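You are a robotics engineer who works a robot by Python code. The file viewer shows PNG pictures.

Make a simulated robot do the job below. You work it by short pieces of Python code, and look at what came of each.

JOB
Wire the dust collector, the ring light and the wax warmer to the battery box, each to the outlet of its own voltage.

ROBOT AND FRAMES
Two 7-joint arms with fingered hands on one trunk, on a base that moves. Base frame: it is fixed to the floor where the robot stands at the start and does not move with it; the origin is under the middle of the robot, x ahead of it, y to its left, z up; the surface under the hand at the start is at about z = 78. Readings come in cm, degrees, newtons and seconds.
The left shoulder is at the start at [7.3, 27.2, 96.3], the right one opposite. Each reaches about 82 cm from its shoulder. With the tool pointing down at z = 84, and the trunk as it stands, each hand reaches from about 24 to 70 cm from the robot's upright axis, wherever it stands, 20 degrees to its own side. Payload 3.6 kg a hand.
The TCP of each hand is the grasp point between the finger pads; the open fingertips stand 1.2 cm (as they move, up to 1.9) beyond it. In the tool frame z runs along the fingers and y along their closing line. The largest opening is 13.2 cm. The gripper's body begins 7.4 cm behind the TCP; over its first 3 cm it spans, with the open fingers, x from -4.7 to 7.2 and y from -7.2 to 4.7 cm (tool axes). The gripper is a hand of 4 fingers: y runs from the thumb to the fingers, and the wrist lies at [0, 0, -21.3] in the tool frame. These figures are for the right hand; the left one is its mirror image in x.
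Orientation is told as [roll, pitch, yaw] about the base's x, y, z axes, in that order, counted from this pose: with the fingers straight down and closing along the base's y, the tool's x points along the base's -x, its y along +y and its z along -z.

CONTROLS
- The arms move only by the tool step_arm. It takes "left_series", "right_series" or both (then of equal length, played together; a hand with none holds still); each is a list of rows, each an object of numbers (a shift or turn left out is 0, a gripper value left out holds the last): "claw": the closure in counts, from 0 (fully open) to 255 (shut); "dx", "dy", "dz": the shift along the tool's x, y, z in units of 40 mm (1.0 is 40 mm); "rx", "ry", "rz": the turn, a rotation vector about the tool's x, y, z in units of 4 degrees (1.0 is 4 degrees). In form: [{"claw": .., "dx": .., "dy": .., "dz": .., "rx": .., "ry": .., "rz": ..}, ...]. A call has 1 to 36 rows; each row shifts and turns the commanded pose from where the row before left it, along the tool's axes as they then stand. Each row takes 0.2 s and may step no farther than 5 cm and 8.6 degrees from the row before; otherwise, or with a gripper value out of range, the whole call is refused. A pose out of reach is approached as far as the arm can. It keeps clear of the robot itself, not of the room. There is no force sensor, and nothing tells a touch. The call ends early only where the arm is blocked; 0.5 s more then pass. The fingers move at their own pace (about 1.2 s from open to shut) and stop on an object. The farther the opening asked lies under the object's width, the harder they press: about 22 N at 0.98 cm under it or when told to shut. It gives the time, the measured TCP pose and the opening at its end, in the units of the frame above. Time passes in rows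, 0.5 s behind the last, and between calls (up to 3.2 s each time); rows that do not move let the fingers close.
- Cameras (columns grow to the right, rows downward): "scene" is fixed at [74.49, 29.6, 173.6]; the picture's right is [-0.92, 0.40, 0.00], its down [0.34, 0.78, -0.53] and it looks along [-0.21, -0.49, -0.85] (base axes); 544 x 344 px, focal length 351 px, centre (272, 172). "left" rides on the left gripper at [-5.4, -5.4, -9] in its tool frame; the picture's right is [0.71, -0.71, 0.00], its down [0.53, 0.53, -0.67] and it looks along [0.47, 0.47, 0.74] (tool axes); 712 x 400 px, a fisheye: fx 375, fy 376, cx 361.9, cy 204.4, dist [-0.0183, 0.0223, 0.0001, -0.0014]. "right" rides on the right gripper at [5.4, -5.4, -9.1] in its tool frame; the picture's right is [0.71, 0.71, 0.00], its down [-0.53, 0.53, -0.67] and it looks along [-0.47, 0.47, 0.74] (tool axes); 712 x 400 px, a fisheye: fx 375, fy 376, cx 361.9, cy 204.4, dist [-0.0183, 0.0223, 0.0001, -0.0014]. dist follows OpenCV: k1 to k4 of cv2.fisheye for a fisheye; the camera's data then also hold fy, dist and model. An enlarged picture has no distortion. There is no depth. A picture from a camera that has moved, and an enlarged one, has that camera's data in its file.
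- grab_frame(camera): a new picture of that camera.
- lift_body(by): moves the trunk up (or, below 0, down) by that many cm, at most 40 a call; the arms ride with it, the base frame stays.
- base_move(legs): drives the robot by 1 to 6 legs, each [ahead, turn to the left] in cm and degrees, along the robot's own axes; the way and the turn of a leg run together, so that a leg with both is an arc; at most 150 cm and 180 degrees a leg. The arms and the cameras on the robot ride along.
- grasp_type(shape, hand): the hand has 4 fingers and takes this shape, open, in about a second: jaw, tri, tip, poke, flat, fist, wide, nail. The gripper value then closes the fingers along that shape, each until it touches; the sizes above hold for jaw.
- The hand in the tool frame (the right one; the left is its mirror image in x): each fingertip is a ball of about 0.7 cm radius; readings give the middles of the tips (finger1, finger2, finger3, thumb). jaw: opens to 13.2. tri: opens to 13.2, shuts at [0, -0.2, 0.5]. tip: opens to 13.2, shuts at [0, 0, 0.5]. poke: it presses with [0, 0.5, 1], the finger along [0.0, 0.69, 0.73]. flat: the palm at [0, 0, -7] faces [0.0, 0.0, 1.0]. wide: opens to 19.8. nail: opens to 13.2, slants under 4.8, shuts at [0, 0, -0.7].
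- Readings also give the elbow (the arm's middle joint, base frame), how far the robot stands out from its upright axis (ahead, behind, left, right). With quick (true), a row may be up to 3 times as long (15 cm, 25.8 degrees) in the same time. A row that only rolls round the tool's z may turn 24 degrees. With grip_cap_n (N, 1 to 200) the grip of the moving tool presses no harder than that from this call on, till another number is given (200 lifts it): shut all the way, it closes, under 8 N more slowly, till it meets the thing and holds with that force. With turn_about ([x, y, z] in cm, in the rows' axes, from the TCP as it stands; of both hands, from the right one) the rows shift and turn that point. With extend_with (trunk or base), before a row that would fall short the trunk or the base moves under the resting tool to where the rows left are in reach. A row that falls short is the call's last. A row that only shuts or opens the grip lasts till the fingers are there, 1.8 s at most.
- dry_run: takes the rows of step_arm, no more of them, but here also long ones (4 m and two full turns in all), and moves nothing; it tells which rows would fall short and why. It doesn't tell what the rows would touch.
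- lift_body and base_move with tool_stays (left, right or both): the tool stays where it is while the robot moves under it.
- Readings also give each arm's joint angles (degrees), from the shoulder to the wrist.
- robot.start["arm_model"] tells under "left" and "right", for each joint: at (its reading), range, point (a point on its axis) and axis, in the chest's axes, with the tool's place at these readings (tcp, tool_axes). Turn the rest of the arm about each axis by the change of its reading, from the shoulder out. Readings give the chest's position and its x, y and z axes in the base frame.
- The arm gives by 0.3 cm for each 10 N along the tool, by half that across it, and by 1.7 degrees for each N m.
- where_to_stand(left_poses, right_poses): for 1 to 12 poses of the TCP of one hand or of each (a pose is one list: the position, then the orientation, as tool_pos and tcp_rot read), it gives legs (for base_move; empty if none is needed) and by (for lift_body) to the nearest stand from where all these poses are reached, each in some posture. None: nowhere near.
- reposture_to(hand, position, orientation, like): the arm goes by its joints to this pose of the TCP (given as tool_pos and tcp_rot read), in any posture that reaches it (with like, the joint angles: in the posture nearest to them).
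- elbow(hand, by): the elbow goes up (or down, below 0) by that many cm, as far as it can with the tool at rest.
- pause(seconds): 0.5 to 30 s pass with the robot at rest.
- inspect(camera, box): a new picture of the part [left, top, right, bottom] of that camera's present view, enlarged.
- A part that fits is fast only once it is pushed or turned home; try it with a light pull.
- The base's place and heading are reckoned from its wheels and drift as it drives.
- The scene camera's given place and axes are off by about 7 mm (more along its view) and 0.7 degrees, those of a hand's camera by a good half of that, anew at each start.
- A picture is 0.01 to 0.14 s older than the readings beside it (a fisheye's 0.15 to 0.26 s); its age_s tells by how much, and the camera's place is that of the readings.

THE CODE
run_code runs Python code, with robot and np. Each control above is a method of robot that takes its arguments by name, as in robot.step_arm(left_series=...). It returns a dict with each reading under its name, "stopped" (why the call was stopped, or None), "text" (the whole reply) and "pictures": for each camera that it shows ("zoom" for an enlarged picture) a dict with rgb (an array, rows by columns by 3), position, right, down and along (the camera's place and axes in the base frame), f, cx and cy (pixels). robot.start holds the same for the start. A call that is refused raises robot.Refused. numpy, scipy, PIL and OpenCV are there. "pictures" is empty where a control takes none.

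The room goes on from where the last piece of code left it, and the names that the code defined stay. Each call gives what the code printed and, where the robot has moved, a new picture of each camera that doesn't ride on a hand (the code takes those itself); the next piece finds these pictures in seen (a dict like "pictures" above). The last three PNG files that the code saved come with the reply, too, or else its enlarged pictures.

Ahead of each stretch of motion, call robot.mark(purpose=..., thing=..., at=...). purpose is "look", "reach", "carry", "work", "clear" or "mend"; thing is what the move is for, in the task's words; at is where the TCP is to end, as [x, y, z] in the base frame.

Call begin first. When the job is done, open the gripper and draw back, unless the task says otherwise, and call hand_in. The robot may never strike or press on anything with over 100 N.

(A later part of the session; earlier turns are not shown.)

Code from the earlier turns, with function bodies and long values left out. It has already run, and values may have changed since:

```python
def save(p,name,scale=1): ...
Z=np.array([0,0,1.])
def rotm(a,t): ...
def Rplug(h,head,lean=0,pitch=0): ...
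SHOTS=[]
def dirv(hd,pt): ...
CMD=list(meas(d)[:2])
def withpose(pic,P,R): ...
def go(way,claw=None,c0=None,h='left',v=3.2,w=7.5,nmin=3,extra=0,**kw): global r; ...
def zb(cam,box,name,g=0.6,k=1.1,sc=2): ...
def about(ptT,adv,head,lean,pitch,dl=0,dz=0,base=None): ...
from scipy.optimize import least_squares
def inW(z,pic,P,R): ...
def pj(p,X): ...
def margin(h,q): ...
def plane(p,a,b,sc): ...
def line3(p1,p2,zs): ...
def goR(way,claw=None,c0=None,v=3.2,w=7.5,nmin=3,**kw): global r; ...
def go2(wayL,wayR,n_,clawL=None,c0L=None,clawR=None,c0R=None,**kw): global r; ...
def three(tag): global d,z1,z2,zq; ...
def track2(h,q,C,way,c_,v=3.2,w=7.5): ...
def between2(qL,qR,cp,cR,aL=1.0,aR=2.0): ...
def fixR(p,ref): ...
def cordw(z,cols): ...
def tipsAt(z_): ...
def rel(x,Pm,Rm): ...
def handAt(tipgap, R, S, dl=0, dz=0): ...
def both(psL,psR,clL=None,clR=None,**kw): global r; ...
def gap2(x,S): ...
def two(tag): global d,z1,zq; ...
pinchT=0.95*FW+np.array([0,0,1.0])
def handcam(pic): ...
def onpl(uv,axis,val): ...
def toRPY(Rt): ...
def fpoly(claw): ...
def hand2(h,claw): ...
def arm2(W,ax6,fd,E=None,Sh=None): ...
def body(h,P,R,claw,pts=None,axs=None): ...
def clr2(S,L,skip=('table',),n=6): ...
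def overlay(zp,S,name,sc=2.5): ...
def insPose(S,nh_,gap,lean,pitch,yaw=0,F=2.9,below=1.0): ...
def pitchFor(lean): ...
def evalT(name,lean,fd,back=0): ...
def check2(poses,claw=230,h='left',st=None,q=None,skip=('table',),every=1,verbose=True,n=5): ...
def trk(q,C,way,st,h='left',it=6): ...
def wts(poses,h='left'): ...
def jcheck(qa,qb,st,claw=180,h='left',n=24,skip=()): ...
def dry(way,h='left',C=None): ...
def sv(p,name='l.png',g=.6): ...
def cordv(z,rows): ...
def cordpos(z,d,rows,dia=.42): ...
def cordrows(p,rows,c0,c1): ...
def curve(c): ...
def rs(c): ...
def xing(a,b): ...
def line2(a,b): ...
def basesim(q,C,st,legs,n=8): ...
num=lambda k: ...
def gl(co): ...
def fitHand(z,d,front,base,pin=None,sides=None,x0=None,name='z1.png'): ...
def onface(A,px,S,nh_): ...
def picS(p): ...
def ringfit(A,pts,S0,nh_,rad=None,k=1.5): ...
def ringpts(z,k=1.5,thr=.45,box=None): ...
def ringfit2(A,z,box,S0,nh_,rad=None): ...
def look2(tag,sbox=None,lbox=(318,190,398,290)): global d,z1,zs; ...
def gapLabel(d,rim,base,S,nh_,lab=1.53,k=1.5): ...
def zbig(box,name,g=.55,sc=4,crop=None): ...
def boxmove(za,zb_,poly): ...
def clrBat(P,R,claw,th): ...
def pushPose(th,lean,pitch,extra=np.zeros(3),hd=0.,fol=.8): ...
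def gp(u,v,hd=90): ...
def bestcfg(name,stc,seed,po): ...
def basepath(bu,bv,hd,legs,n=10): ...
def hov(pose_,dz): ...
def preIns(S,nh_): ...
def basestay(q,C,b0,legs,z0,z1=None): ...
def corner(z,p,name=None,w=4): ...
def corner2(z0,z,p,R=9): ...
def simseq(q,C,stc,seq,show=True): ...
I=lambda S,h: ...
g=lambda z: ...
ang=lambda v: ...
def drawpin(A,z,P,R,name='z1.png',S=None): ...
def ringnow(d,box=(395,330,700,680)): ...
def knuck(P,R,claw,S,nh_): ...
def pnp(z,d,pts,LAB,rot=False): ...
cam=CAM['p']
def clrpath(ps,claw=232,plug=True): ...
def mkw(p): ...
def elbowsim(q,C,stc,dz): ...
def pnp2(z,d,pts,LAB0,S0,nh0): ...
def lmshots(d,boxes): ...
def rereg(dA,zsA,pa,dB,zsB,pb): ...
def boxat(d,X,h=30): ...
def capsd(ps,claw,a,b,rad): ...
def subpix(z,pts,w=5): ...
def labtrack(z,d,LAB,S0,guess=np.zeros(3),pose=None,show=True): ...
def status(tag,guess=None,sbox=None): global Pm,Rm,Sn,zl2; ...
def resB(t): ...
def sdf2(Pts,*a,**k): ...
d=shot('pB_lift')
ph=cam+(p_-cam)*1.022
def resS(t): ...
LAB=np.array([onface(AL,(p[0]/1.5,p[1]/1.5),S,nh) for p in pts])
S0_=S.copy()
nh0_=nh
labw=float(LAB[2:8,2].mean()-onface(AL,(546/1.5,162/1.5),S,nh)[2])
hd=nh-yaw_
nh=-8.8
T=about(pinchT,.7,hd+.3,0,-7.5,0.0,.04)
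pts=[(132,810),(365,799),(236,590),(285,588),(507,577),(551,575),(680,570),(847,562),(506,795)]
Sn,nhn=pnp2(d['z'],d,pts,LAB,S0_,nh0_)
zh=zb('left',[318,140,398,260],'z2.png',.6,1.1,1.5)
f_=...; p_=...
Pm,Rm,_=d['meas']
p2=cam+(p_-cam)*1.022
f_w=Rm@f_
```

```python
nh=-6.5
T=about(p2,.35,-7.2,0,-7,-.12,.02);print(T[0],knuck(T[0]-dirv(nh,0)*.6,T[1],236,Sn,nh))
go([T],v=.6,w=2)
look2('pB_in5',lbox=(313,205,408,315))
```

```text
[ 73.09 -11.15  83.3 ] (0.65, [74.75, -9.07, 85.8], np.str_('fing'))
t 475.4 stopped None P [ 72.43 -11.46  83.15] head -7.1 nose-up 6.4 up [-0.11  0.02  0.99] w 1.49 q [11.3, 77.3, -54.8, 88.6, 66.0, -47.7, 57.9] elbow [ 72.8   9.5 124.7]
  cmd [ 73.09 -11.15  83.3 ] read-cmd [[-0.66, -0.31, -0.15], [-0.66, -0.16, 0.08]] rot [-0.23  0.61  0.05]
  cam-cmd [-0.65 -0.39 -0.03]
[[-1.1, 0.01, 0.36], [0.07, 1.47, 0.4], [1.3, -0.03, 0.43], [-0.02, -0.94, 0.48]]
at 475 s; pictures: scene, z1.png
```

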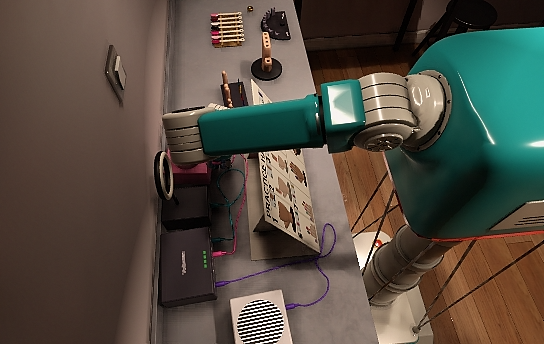

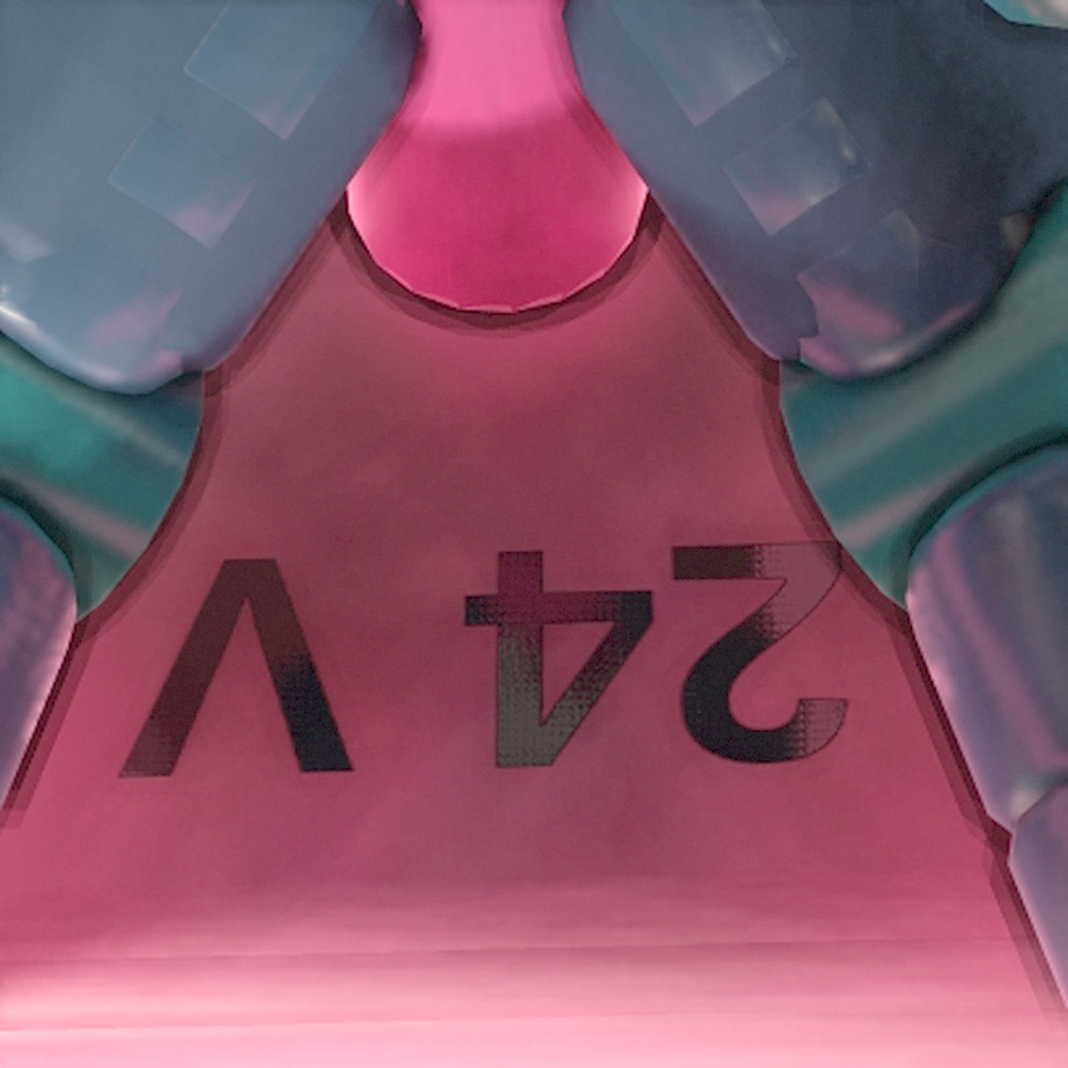

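```python
pts=[(117,777),(354,771),(229,560),(277,559),(498,552),(542,551),(673,547),(840,542),(495,768)]
Sn,nhn=pnp2(d['z'],d,pts,LAB,S0_,nh0_)
gapLabel(d,(490,312),(498,552),Sn,nhn,labw)
Pm,Rm,_=d['meas'];print(knuck(Pm,Rm,232,Sn,nhn))
```

```text
socket [ 75.93 -11.91  82.22] nh -4.0 res [ 2. -0.  0. -1. -4.  1. -4.  1.  1.  1.  2.  1.  0.  0.  0.  0.  3. -2.
 -2.]
rim-label 1.169 tan 0.74 gap 0.30 label z 83.78 hand [ 72.43 -11.43  83.27]
(0.61, [75.77, -9.44, 86.12], np.str_('knuck'))
at 475 s; pictures: none, as the robot has not moved
```

```python
save(d['pic'],'l.png',2)
Pm,Rm,_=d['meas'];Av=withpose(d['pic'],Pm,Rm)
z4=zb('left',[240,0,480,200],'z2.png',.55,1.2,1.5)
```

```text
at 475 s; pictures: l.png, z2.png
```

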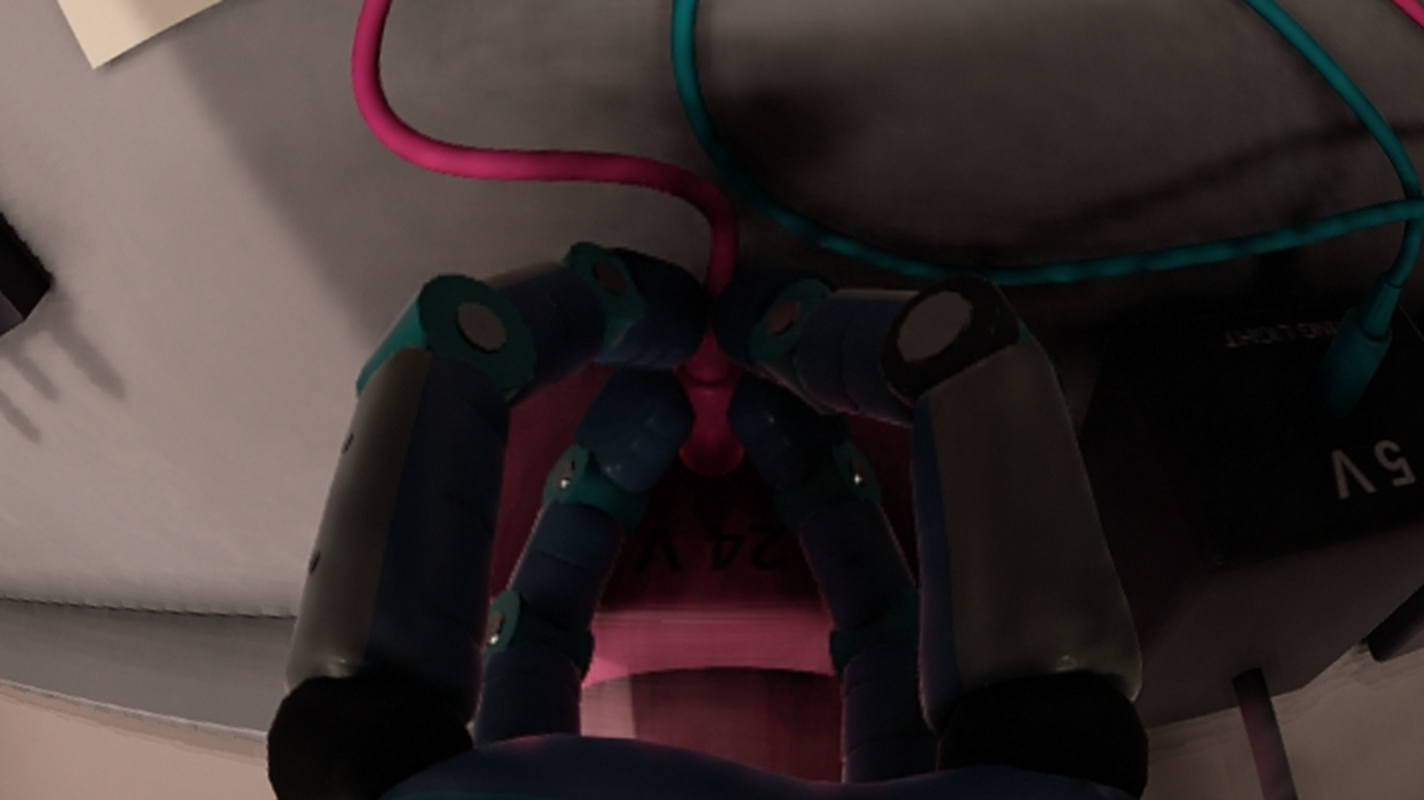

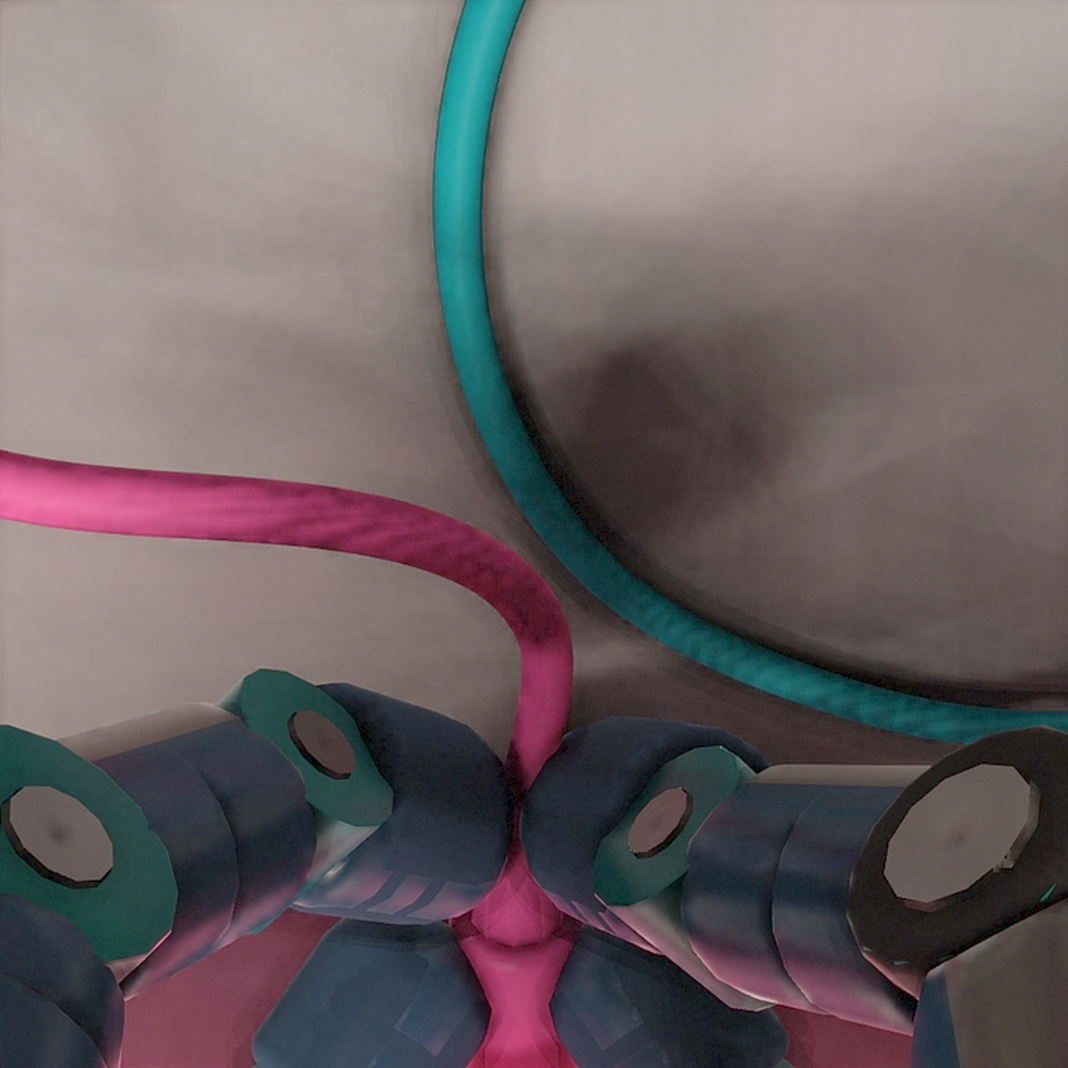

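```python
nh=-4.0;n_=dirv(nh,0)
Pu=np.array([72.45,-11.62,83.3]);Ru=Rplug('left',-4.8,0,-6.5)
go([(Pu,Ru)],v=.8,nmin=2)
go([(Pu,Ru)],claw=214,c0=222,nmin=2)
look2('pB_open',lbox=(300,150,420,320))
```

```text
t 476.2 stopped None P [ 72.39 -11.81  83.15] head -4.6 nose-up 6.2 up [-0.11  0.01  0.99] w 1.53 q [12.9, 76.9, -56.2, 87.7, 66.9, -48.2, 60.0] elbow [ 72.3   8.9 124.6]
  cmd [ 72.45 -11.62  83.3 ] read-cmd [[-0.06, -0.19, -0.15], [-0.07, -0.08, 0.02]] rot [-0.1   0.29  0.18]
t 477.7 stopped None P [ 72.35 -11.85  83.15] head -4.5 nose-up 6.4 up [-0.11  0.01  0.99] w 2.1 q [13.0, 76.9, -56.2, 87.9, 66.4, -48.4, 60.4] elbow [ 72.5   9.  124.8]
  cmd [ 72.45 -11.62  83.3 ] read-cmd [[-0.1, -0.23, -0.15], [-0.09, -0.18, 0.1]] rot [-0.13  0.08  0.18]
  cam-cmd [-0.11 -0.19  0.12]
[[-1.65, 0.0, 0.5], [0.04, 1.83, 0.58], [1.63, 0.04, 0.46], [-0.03, -1.73, 0.44]]
at 478 s; pictures: scene, z1.png
```

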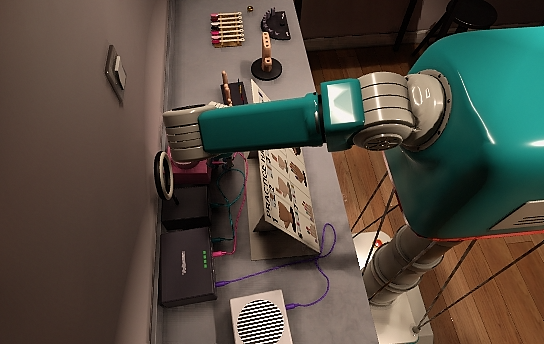

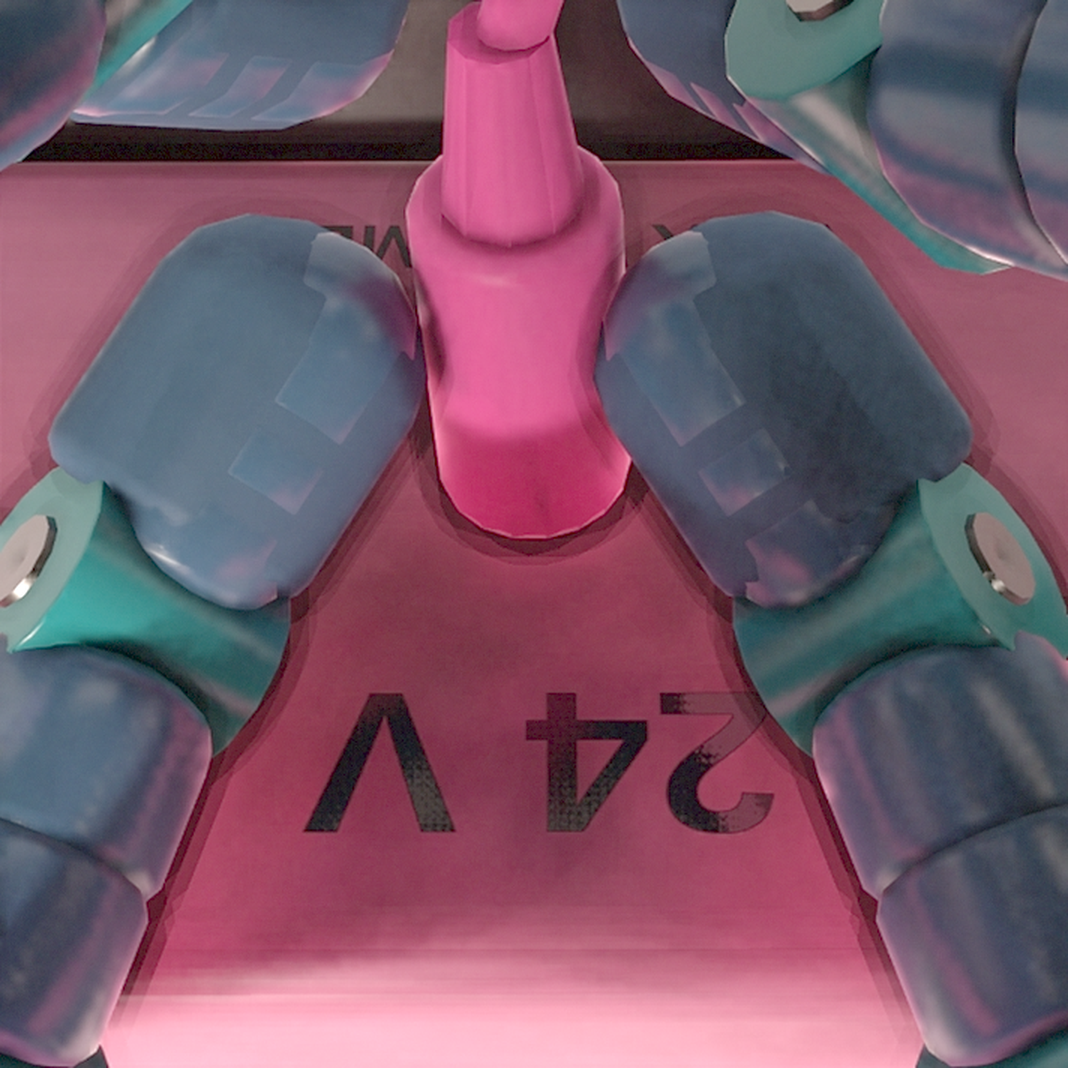

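```python
pts=[(303,832),(456,832),(372,694),(402,694),(547,693),(575,693),(660,693),None,(546,832)]
Sn,nhn=pnp2(d['z'],d,pts,LAB,S0_,nh0_)
gapLabel(d,(538,539),(547,693),Sn,nhn,labw)
x,(p_,f_),A=fitHand(d['z'],d,[(443,489),(470,519),(505,535),(540,539),(575,529),(606,511),(625,483)],[(442,213),(467,236),(511,247),(558,234),(582,205)],sides=[(407,225),(432,430),(622,215),(631,455)],x0=np.r_[CMD[0]+CMD[1]@ph,-2,0])
p2=cam+(p_-cam)*1.0;Fw=CMD[0]+CMD[1]@p2;f_w=CMD[1]@f_;print(Fw,np.degrees(np.arctan2(f_w[1],f_w[0])),np.degrees(np.arcsin(f_w[2])))
# socket in the commanded frame
Pm,Rm,_=d['meas'];Sc=CMD[0]+CMD[1]@Rm.T@(Sn-Pm);print('socket, commanded frame',Sc)
```

```text
socket [ 75.92 -11.95  82.24] nh -4.7 res [ 0.  0. -0. -1. -3.  0. -1.  0.  0.  1.  1.  1. -0.  0.  3. -1. -1.]
rim-label 1.161 tan 0.74 gap 0.29 label z 83.79 hand [ 72.35 -11.82  83.32]
[ 75.36 -11.74  82.48  -1.99   0.57] [ 0.  2.  0.  1.  0.  1.  0.  1.  1.  1.  1.  2. -1.  2. -1.  1.]
in hand F 2.80 left 0.12 below 1.14 yaw 2.8 up -5.9
[ 75.36 -11.74  82.48] -1.9883010930084148 0.5689165392139243
socket, commanded frame [ 76.01 -11.76  82.22]
at 478 s; pictures: z1.png
```

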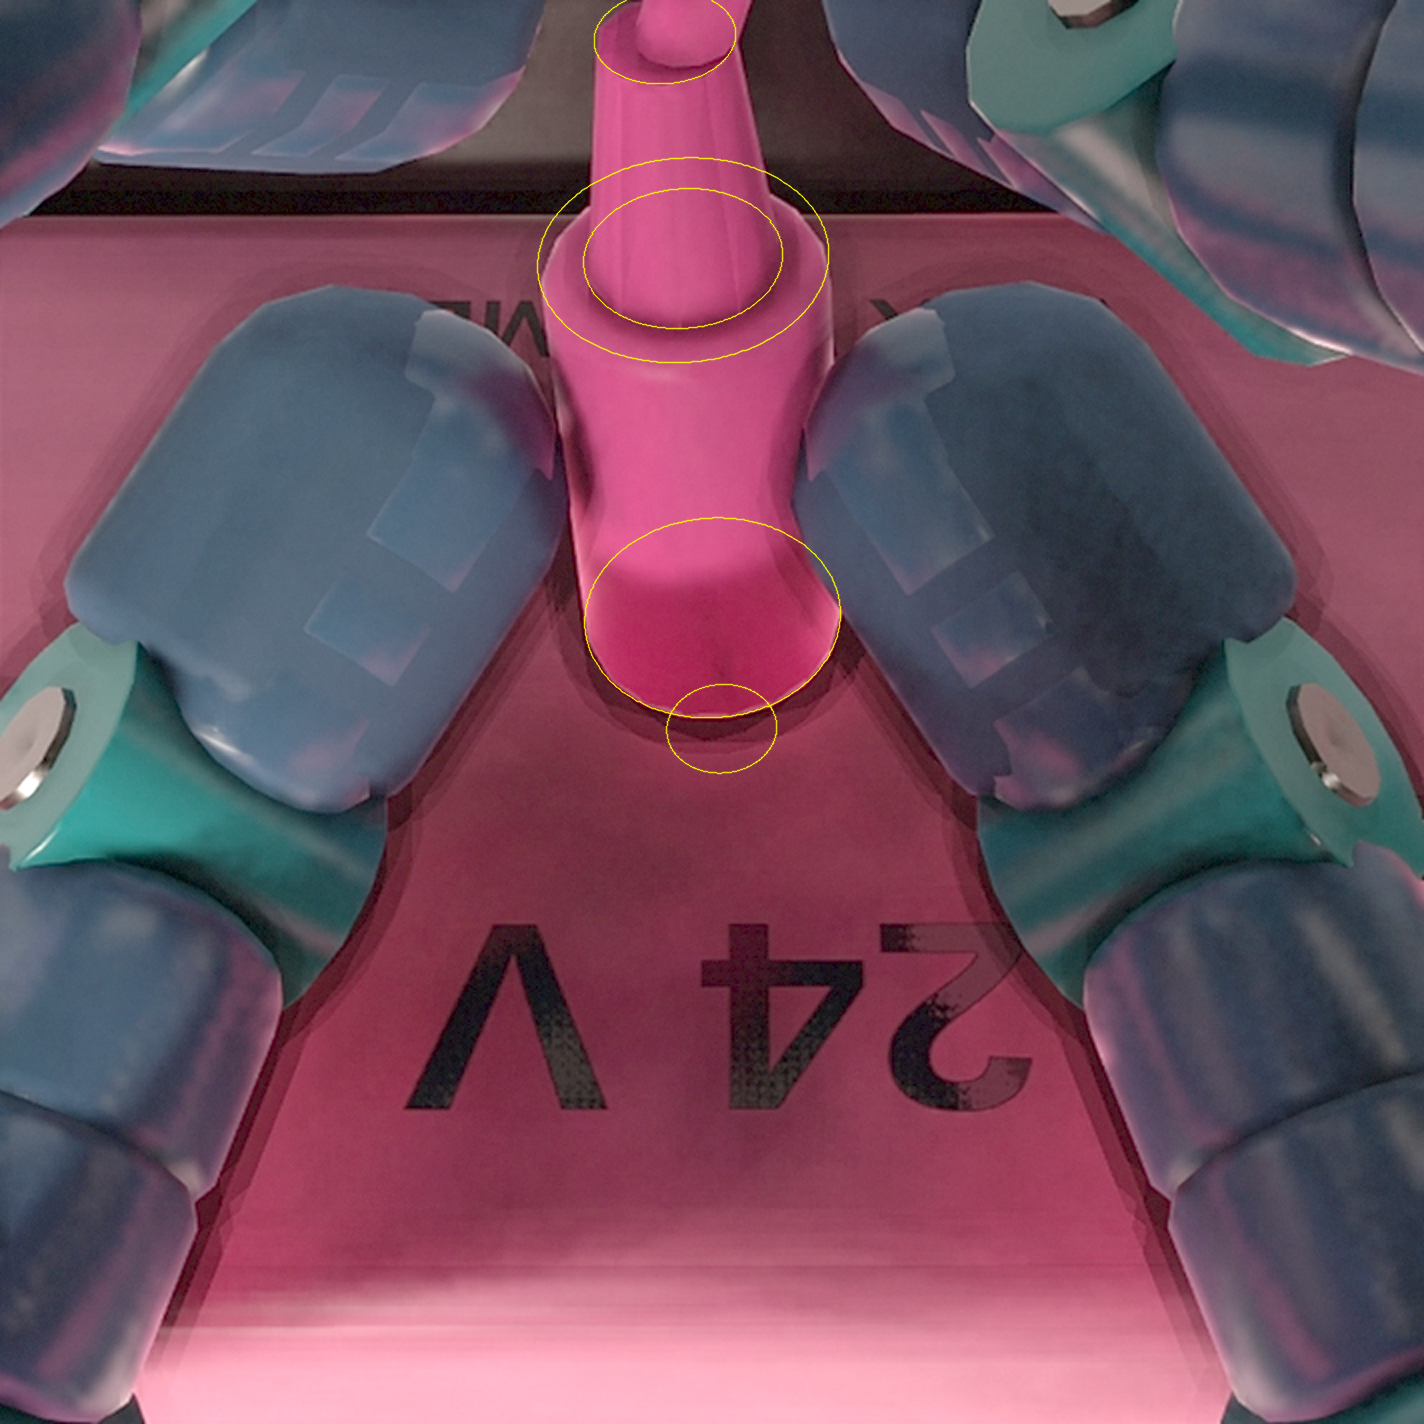

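```python
nh=-4.2;n_=dirv(nh,0);Rt=Rplug('left',-3.8,0,-6)
Pt=Sc-dirv(-3.4,0)*4.49;Pt[2]=82.72;print(Pt)
go([(np.array([Pt[0]+.08,Pt[1]-.01,83.15]),Rt),(Pt,Rt)],v=.7,nmin=3)
look2('pB_tail',lbox=(300,150,420,320))
```

```text
[ 71.53 -11.49  82.72]
t 479.0 stopped None P [ 71.53 -11.6   82.54] head -3.5 nose-up 6.0 up [-0.1   0.01  0.99] w 2.09 q [12.7, 75.9, -56.2, 88.2, 65.3, -48.6, 62.5] elbow [ 72.3   9.1 124.3]
  cmd [ 71.53 -11.49  82.72] read-cmd [[-0.0, -0.11, -0.18], [0.02, -0.13, 0.05]] rot [-0.02 -0.06  0.21]
  cam-cmd [ 0.07 -0.26 -0.1 ]
[[-1.65, 0.0, 0.5], [0.04, 1.83, 0.58], [1.76, -0.01, 0.65], [-0.03, -1.73, 0.44]]
at 479 s; pictures: scene, z1.png
```

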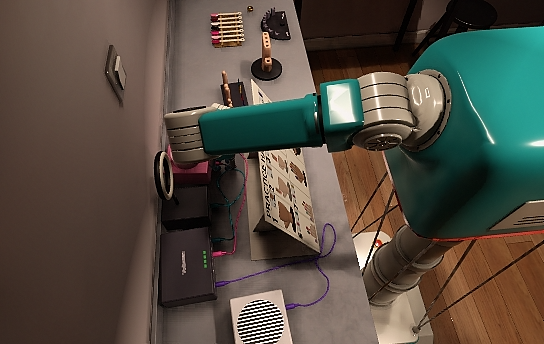

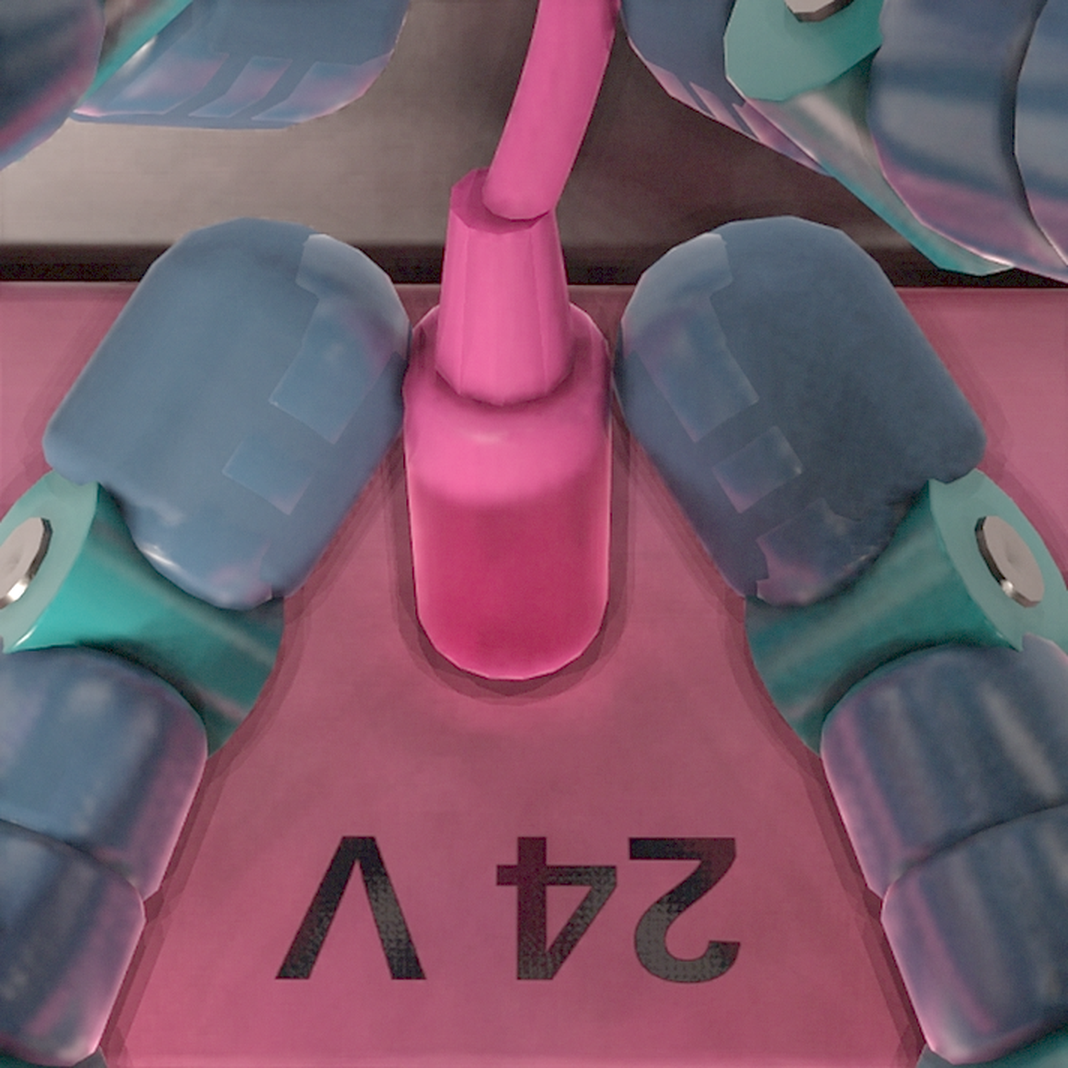

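```python
pts=[(275,979),(426,979),(345,837),(373,837),(518,838),(546,838),(630,839),(735,838),(517,980)]
Sn,nhn=pnp2(d['z'],d,pts,LAB,S0_,nh0_)
gapLabel(d,(510,680),(518,838),Sn,nhn,labw)
def relsock(dd,z_,pts,L0,S0,h0):
    A=inW(z_,dd['pic'],*dd['cmd']);Q=np.array(pts,float)
    def X(t): return (L0-S0)@rotm(Z,np.radians(t[2])).T+S0+[t[0],t[1],t[3]]
    s=least_squares(lambda t:(pj(A,X(t))*1.5-Q).ravel(),[0,0,0,0]);t=s.x;Sx=S0+[t[0],t[1],t[3]];n=dirv(h0+t[2],0)
    print('ahead %.2f left %.2f up %.2f heading %.1f'%((Sx-dd['cmd'][0])@n,(Sx-dd['cmd'][0])@np.cross(Z,n),(Sx-dd['cmd'][0])[2],h0+t[2]),np.abs(s.fun).max().round(1))
relsock(d,d['z'],pts,LAB,S0_,nh0_)
dA_=[s_ for s_ in SHOTS if s_['name']=='pA_open'][-1]
relsock(dA_,dA_['z'],[(283,1013),(436,1011),(351,866),(382,866),(526,864),(555,864),(638,863),(747,863),(526,1011)],LAB,S0_,nh0_)
print([s_['name'] for s_ in SHOTS[-22:]])
```

```text
socket [ 75.77 -11.95  82.14] nh -5.0 res [-1.  1.  0.  1. -4. -0. -0.  0.  0. -0.  1.  0.  0. -1.  1.  1.  2.  0.
 -5.]
rim-label 1.145 tan 0.66 gap 0.30 label z 83.7 hand [ 71.56 -11.66  82.64]
ahead 4.31 left 0.06 up -0.55 heading -5.0 2.8
ahead 4.30 left -0.01 up -0.36 heading 4.8 1.9
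['b2_4', 'b2_5', 'b2_6', 'b2_7', 'b2_8', 'pA_pull', 'pA_pull2', 'pA_open', 'pB_way', 'pB_h6', 'pB_h07', 'pB_closed', 'pB_lift', 'pB_pre', 'pB_05', 'pB_in1', 'pB_in2', 'pB_in3', 'pB_in4', 'pB_in5', 'pB_open', 'pB_tail']
at 479 s; pictures: none, as the robot has not moved
```

```python
Rt=Rplug('left',-4.3,0,-6);nh=-4.6;n_=dirv(nh,0)
Pt2=Pt-n_*.2+[0,.02,-.13]
go([(Pt2,Rt)],v=.7,nmin=1)
go([(Pt2,Rt)],claw=240,c0=240,nmin=2,grip_cap_n=10)
look2('pB_tail2',lbox=(300,150,420,320))
```

```text
t 479.8 stopped None P [ 71.4  -11.53  82.46] head -4.2 nose-up 6.1 up [-0.11  0.01  0.99] w 2.07 q [12.8, 75.7, -56.4, 88.3, 65.0, -48.7, 62.4] elbow [ 72.2   9.3 124. ]
  cmd [ 71.33 -11.46  82.59] read-cmd [[0.06, -0.07, -0.13], [0.03, -0.14, 0.05]] rot [ 0.04 -0.13  0.11]
t 481.0 stopped None P [ 71.35 -11.5   82.42] head -4.3 nose-up 6.1 up [-0.11  0.01  0.99] w 0.86 q [12.8, 75.6, -56.4, 88.3, 64.9, -48.7, 62.4] elbow [ 72.2   9.2 123.9]
  cmd [ 71.33 -11.46  82.59] read-cmd [[0.01, -0.04, -0.17], [-0.04, -0.15, 0.01]] rot [ 0.   -0.08  0.02]
  cam-cmd [-0.12 -0.18 -0.18]
[[-0.78, -0.03, 0.46], [0.03, 1.11, 0.44], [0.93, -0.03, 0.49], [-0.03, -1.02, 0.53]]
at 481 s; pictures: scene, z1.png
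```

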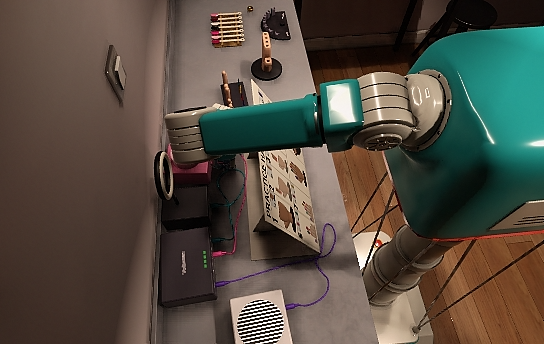

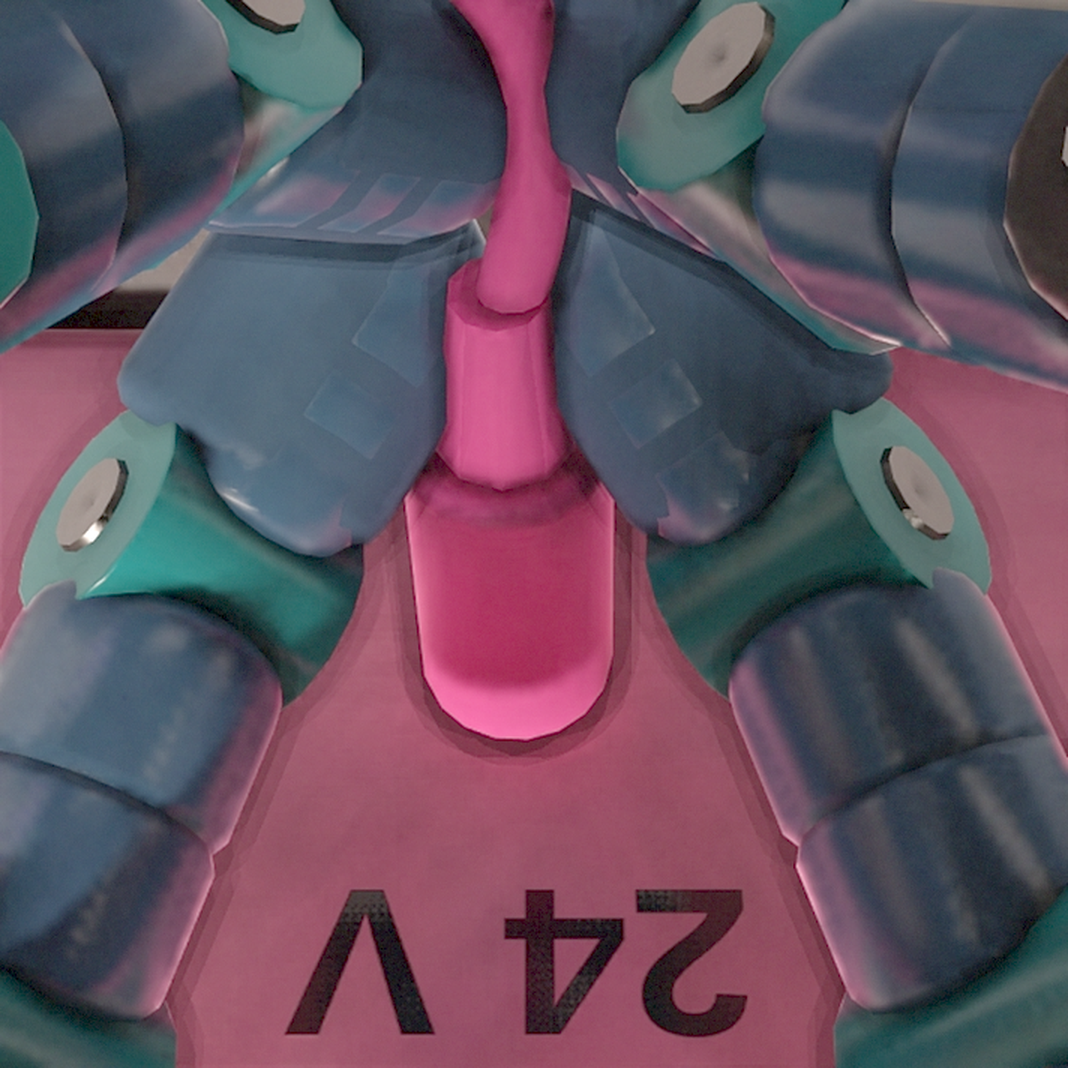

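```python
Rp_=Rplug('left',-2.8,0,-6.3)
Pp_=Pt2+dirv(-4,0)*1.5+[0,-.15,.17];print(Pp_)
go([(Pp_,Rp_)],v=1,nmin=1)
look2('pB_press',lbox=(318,220,398,320))
```

```text
[ 72.83 -11.71  82.76]
t 482.3 stopped None P [ 72.3  -12.13  82.59] head -3.3 nose-up 5.8 up [-0.1   0.01  0.99] w 0.76 q [13.0, 75.5, -55.9, 86.0, 67.3, -48.1, 60.1] elbow [ 72.3   9.  123.8]
  cmd [ 72.83 -11.71  82.76] read-cmd [[-0.53, -0.42, -0.17], [-0.71, -0.25, -0.09]] rot [-0.27  0.55 -0.51]
  cam-cmd [-0.29 -0.39 -0.3 ]
[[-0.95, -0.05, 0.52], [0.02, 0.9, 0.46], [0.93, 0.01, 0.54], [-0.02, -1.07, 0.56]]
at 483 s; pictures: scene, z1.png
```

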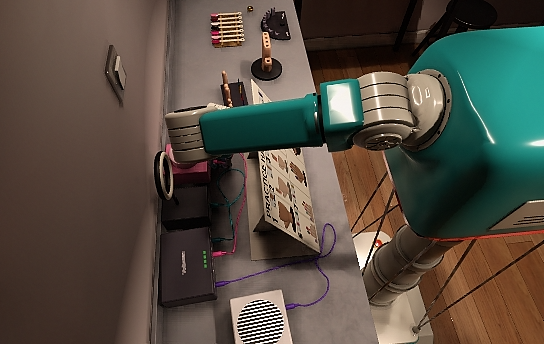

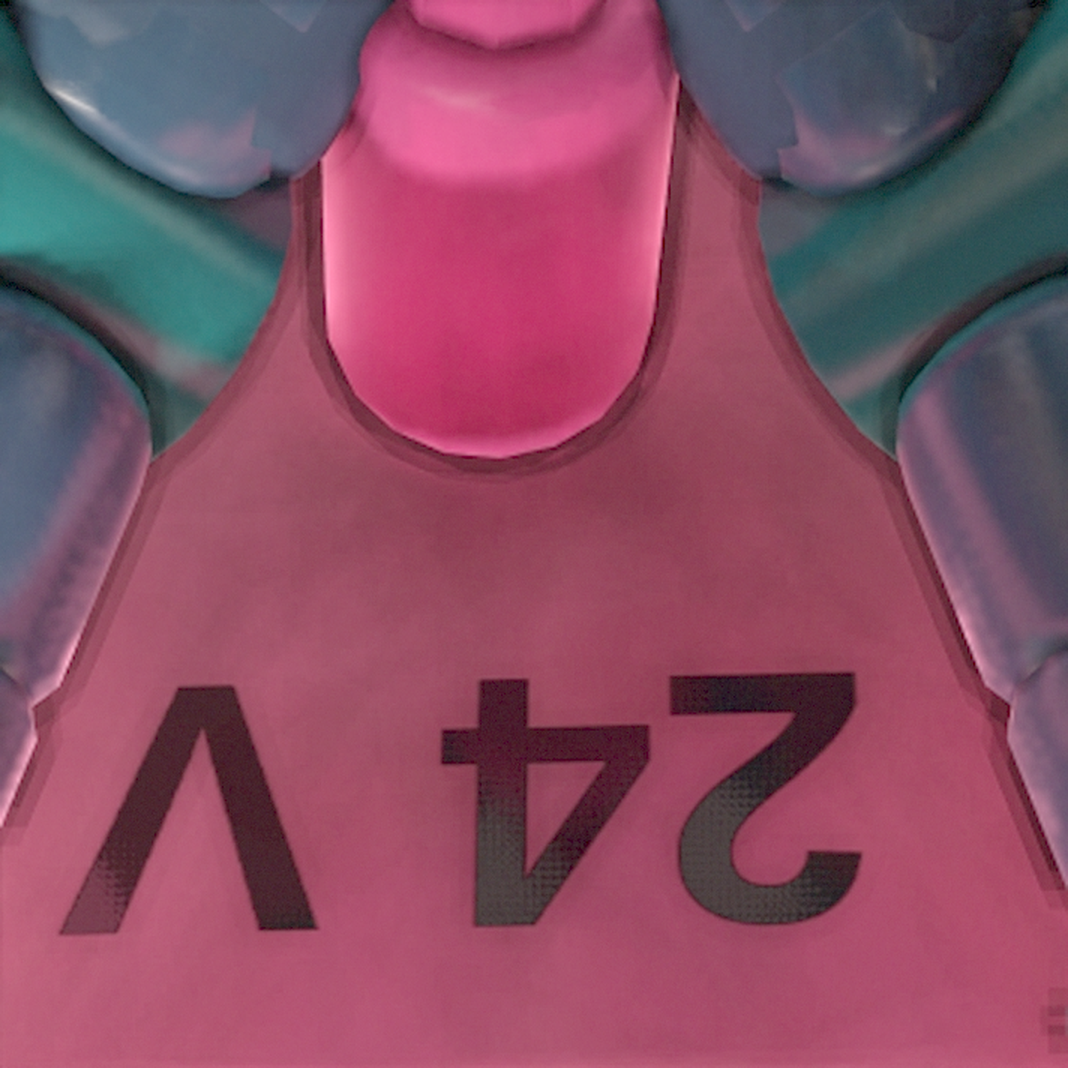

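```python
pts=[(57,936),(319,930),(177,688),(234,686),(481,680),(529,679),(670,676),(855,672),(474,928)]
Sn,nhn=pnp2(d['z'],d,pts,LAB,S0_,nh0_)
gapLabel(d,(492,459),(490,680),Sn,nhn,labw)
relsock(d,d['z'],pts,LAB,S0_,nh0_)
```

```text
socket [ 76.26 -12.48  82.19] nh -0.8 res [ 1. -0. -1. -1. -0.  0. -4.  1. -2.  1.  0.  1.  2.  0.  1. -0.  2. -2.
 -3.]
rim-label 0.926 tan 0.65 gap -0.03 label z 83.74 hand [ 72.32 -12.06  82.57]
ahead 3.96 left -0.33 up -0.37 heading -0.9 4.2
at 483 s; pictures: none, as the robot has not moved
```

```python
nh=-0.5;n_=dirv(nh,0);Rp_=Rplug('left',-0.6,0,-6.3)
Pp_=np.array([73.25,-12.3,82.8])
go([(Pp_,Rp_)],v=1,nmin=1)
look2('pB_press2',lbox=(318,220,398,320))
```

```text
t 483.7 stopped None P [ 72.8  -12.44  82.51] head -0.3 nose-up 6.1 up [-0.11  0.    0.99] w 0.77 q [13.7, 74.8, -55.5, 84.1, 68.1, -49.2, 61.4] elbow [ 71.9   8.6 123.5]
  cmd [ 73.25 -12.3   82.8 ] read-cmd [[-0.45, -0.14, -0.29], [-0.52, -0.09, -0.09]] rot [-0.08  0.19  0.3 ]
  cam-cmd [-0.31 -0.19 -0.23]
[[-1.14, 0.02, 0.52], [0.02, 1.18, 0.57], [1.17, -0.03, 0.63], [-0.02, -1.1, 0.53]]
at 484 s; pictures: scene, z1.png
```

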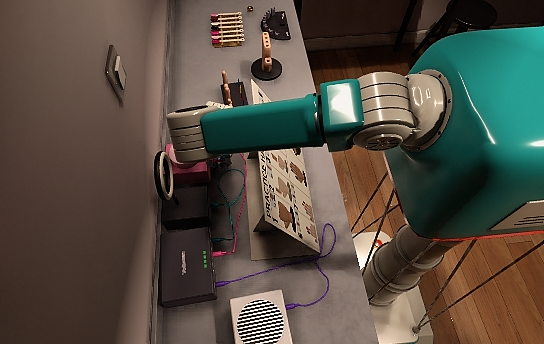

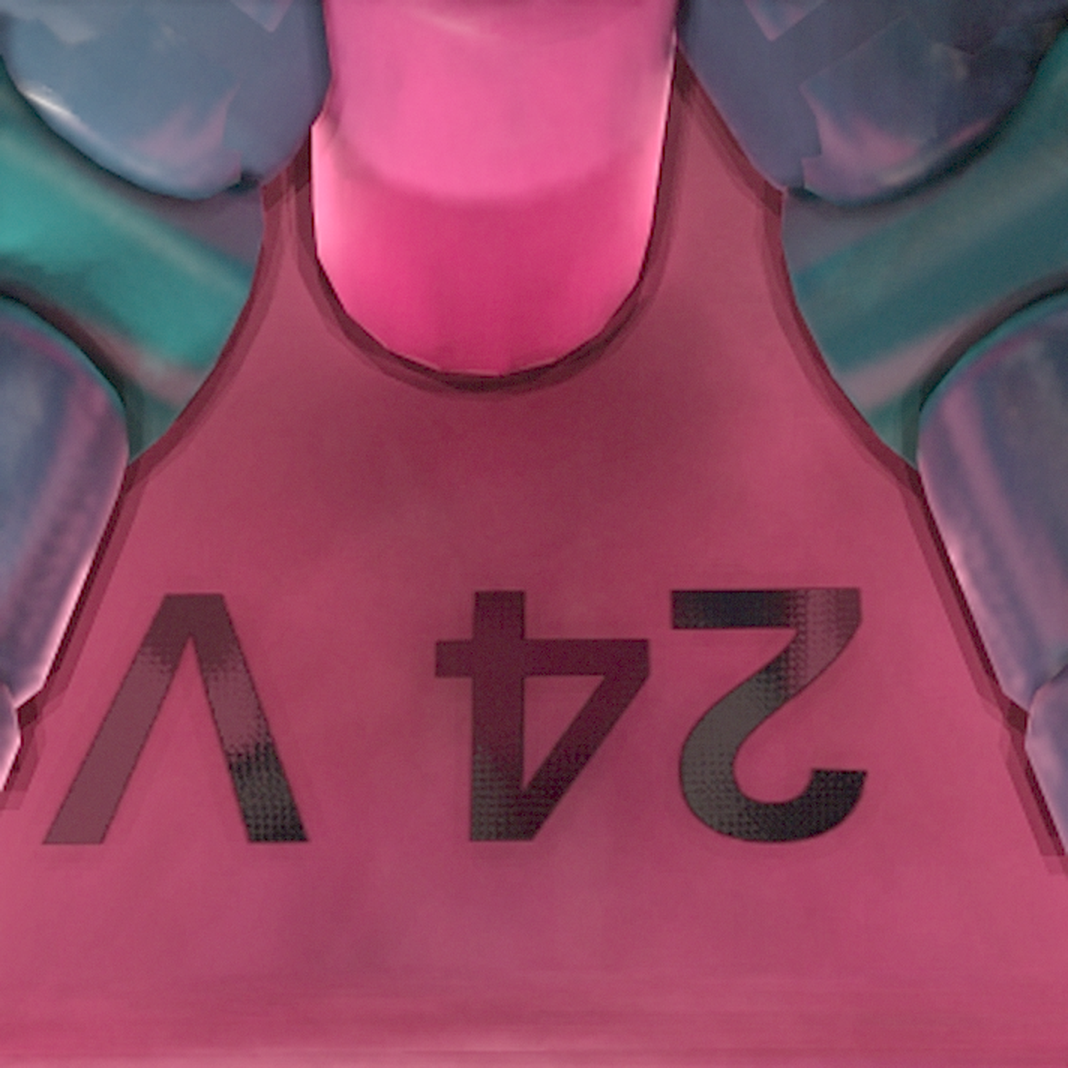

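```python
pts=[(42,845),(309,843),(164,594),(222,594),(476,591),(525,591),(672,590),(861,588),(468,841)]
Sn,nhn=pnp2(d['z'],d,pts,LAB,S0_,nh0_)
gapLabel(d,(483,377),(483,591),Sn,nhn,labw)
relsock(d,d['z'],pts,LAB,S0_,nh0_)
zh=zb('left',[300,150,420,320],'z2.png',.5,1.2,1.5)
```

```text
socket [ 76.25 -12.66  82.17] nh 0.3 res [-1. -0.  0. -2. -1.  1. -4.  1. -1.  1.  1.  1.  1.  0.  0. -0.  5. -1.
 -4.]
rim-label 0.886 tan 0.67 gap -0.09 label z 83.73 hand [ 72.82 -12.44  82.59]
ahead 3.44 left -0.23 up -0.42 heading -0.2 4.9
at 484 s; pictures: z2.png
```

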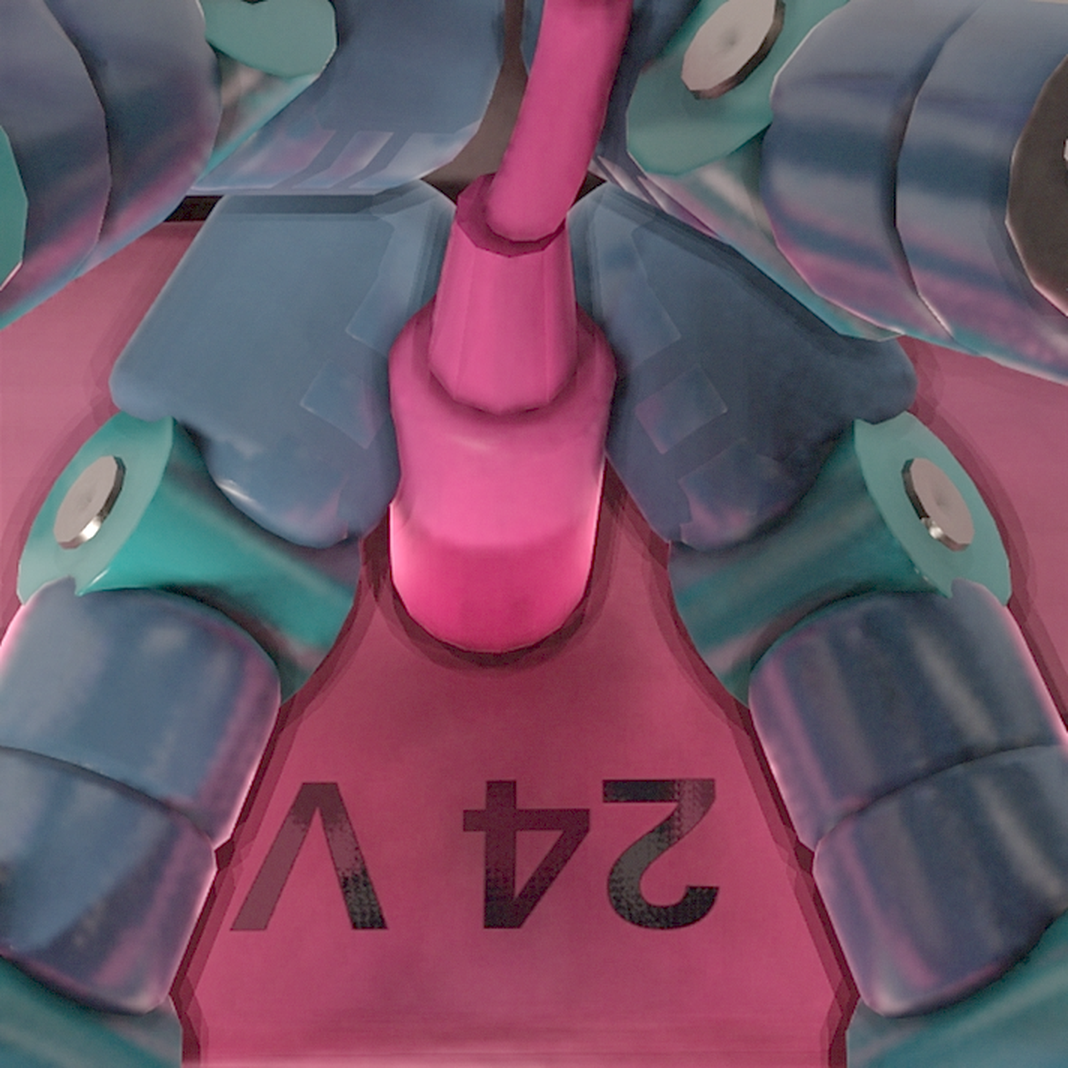

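```python
Rp_=Rplug('left',0,0,-6)
Pq=np.array([72.15,-12.52,82.75])
go([(Pq,Rp_)],v=.6,nmin=3)
look2('pB_pull',lbox=(300,150,420,320))
```

```text
t 485.0 stopped None P [ 72.29 -12.55  82.48] head -0.4 nose-up 6.3 up [-0.11 -0.    0.99] w 0.83 q [13.8, 74.6, -55.5, 85.1, 67.0, -49.9, 62.9] elbow [ 72.1   8.9 123.6]
  cmd [ 72.15 -12.52  82.75] read-cmd [[0.14, -0.03, -0.27], [0.16, 0.1, -0.14]] rot [ 0.06 -0.22 -0.33]
  cam-cmd [ 0.08 -0.12 -0.15]
[[-1.14, 0.02, 0.52], [-0.02, 1.09, 0.52], [1.08, -0.06, 0.52], [-0.02, -1.1, 0.53]]
at 485 s; pictures: scene, z1.png
```

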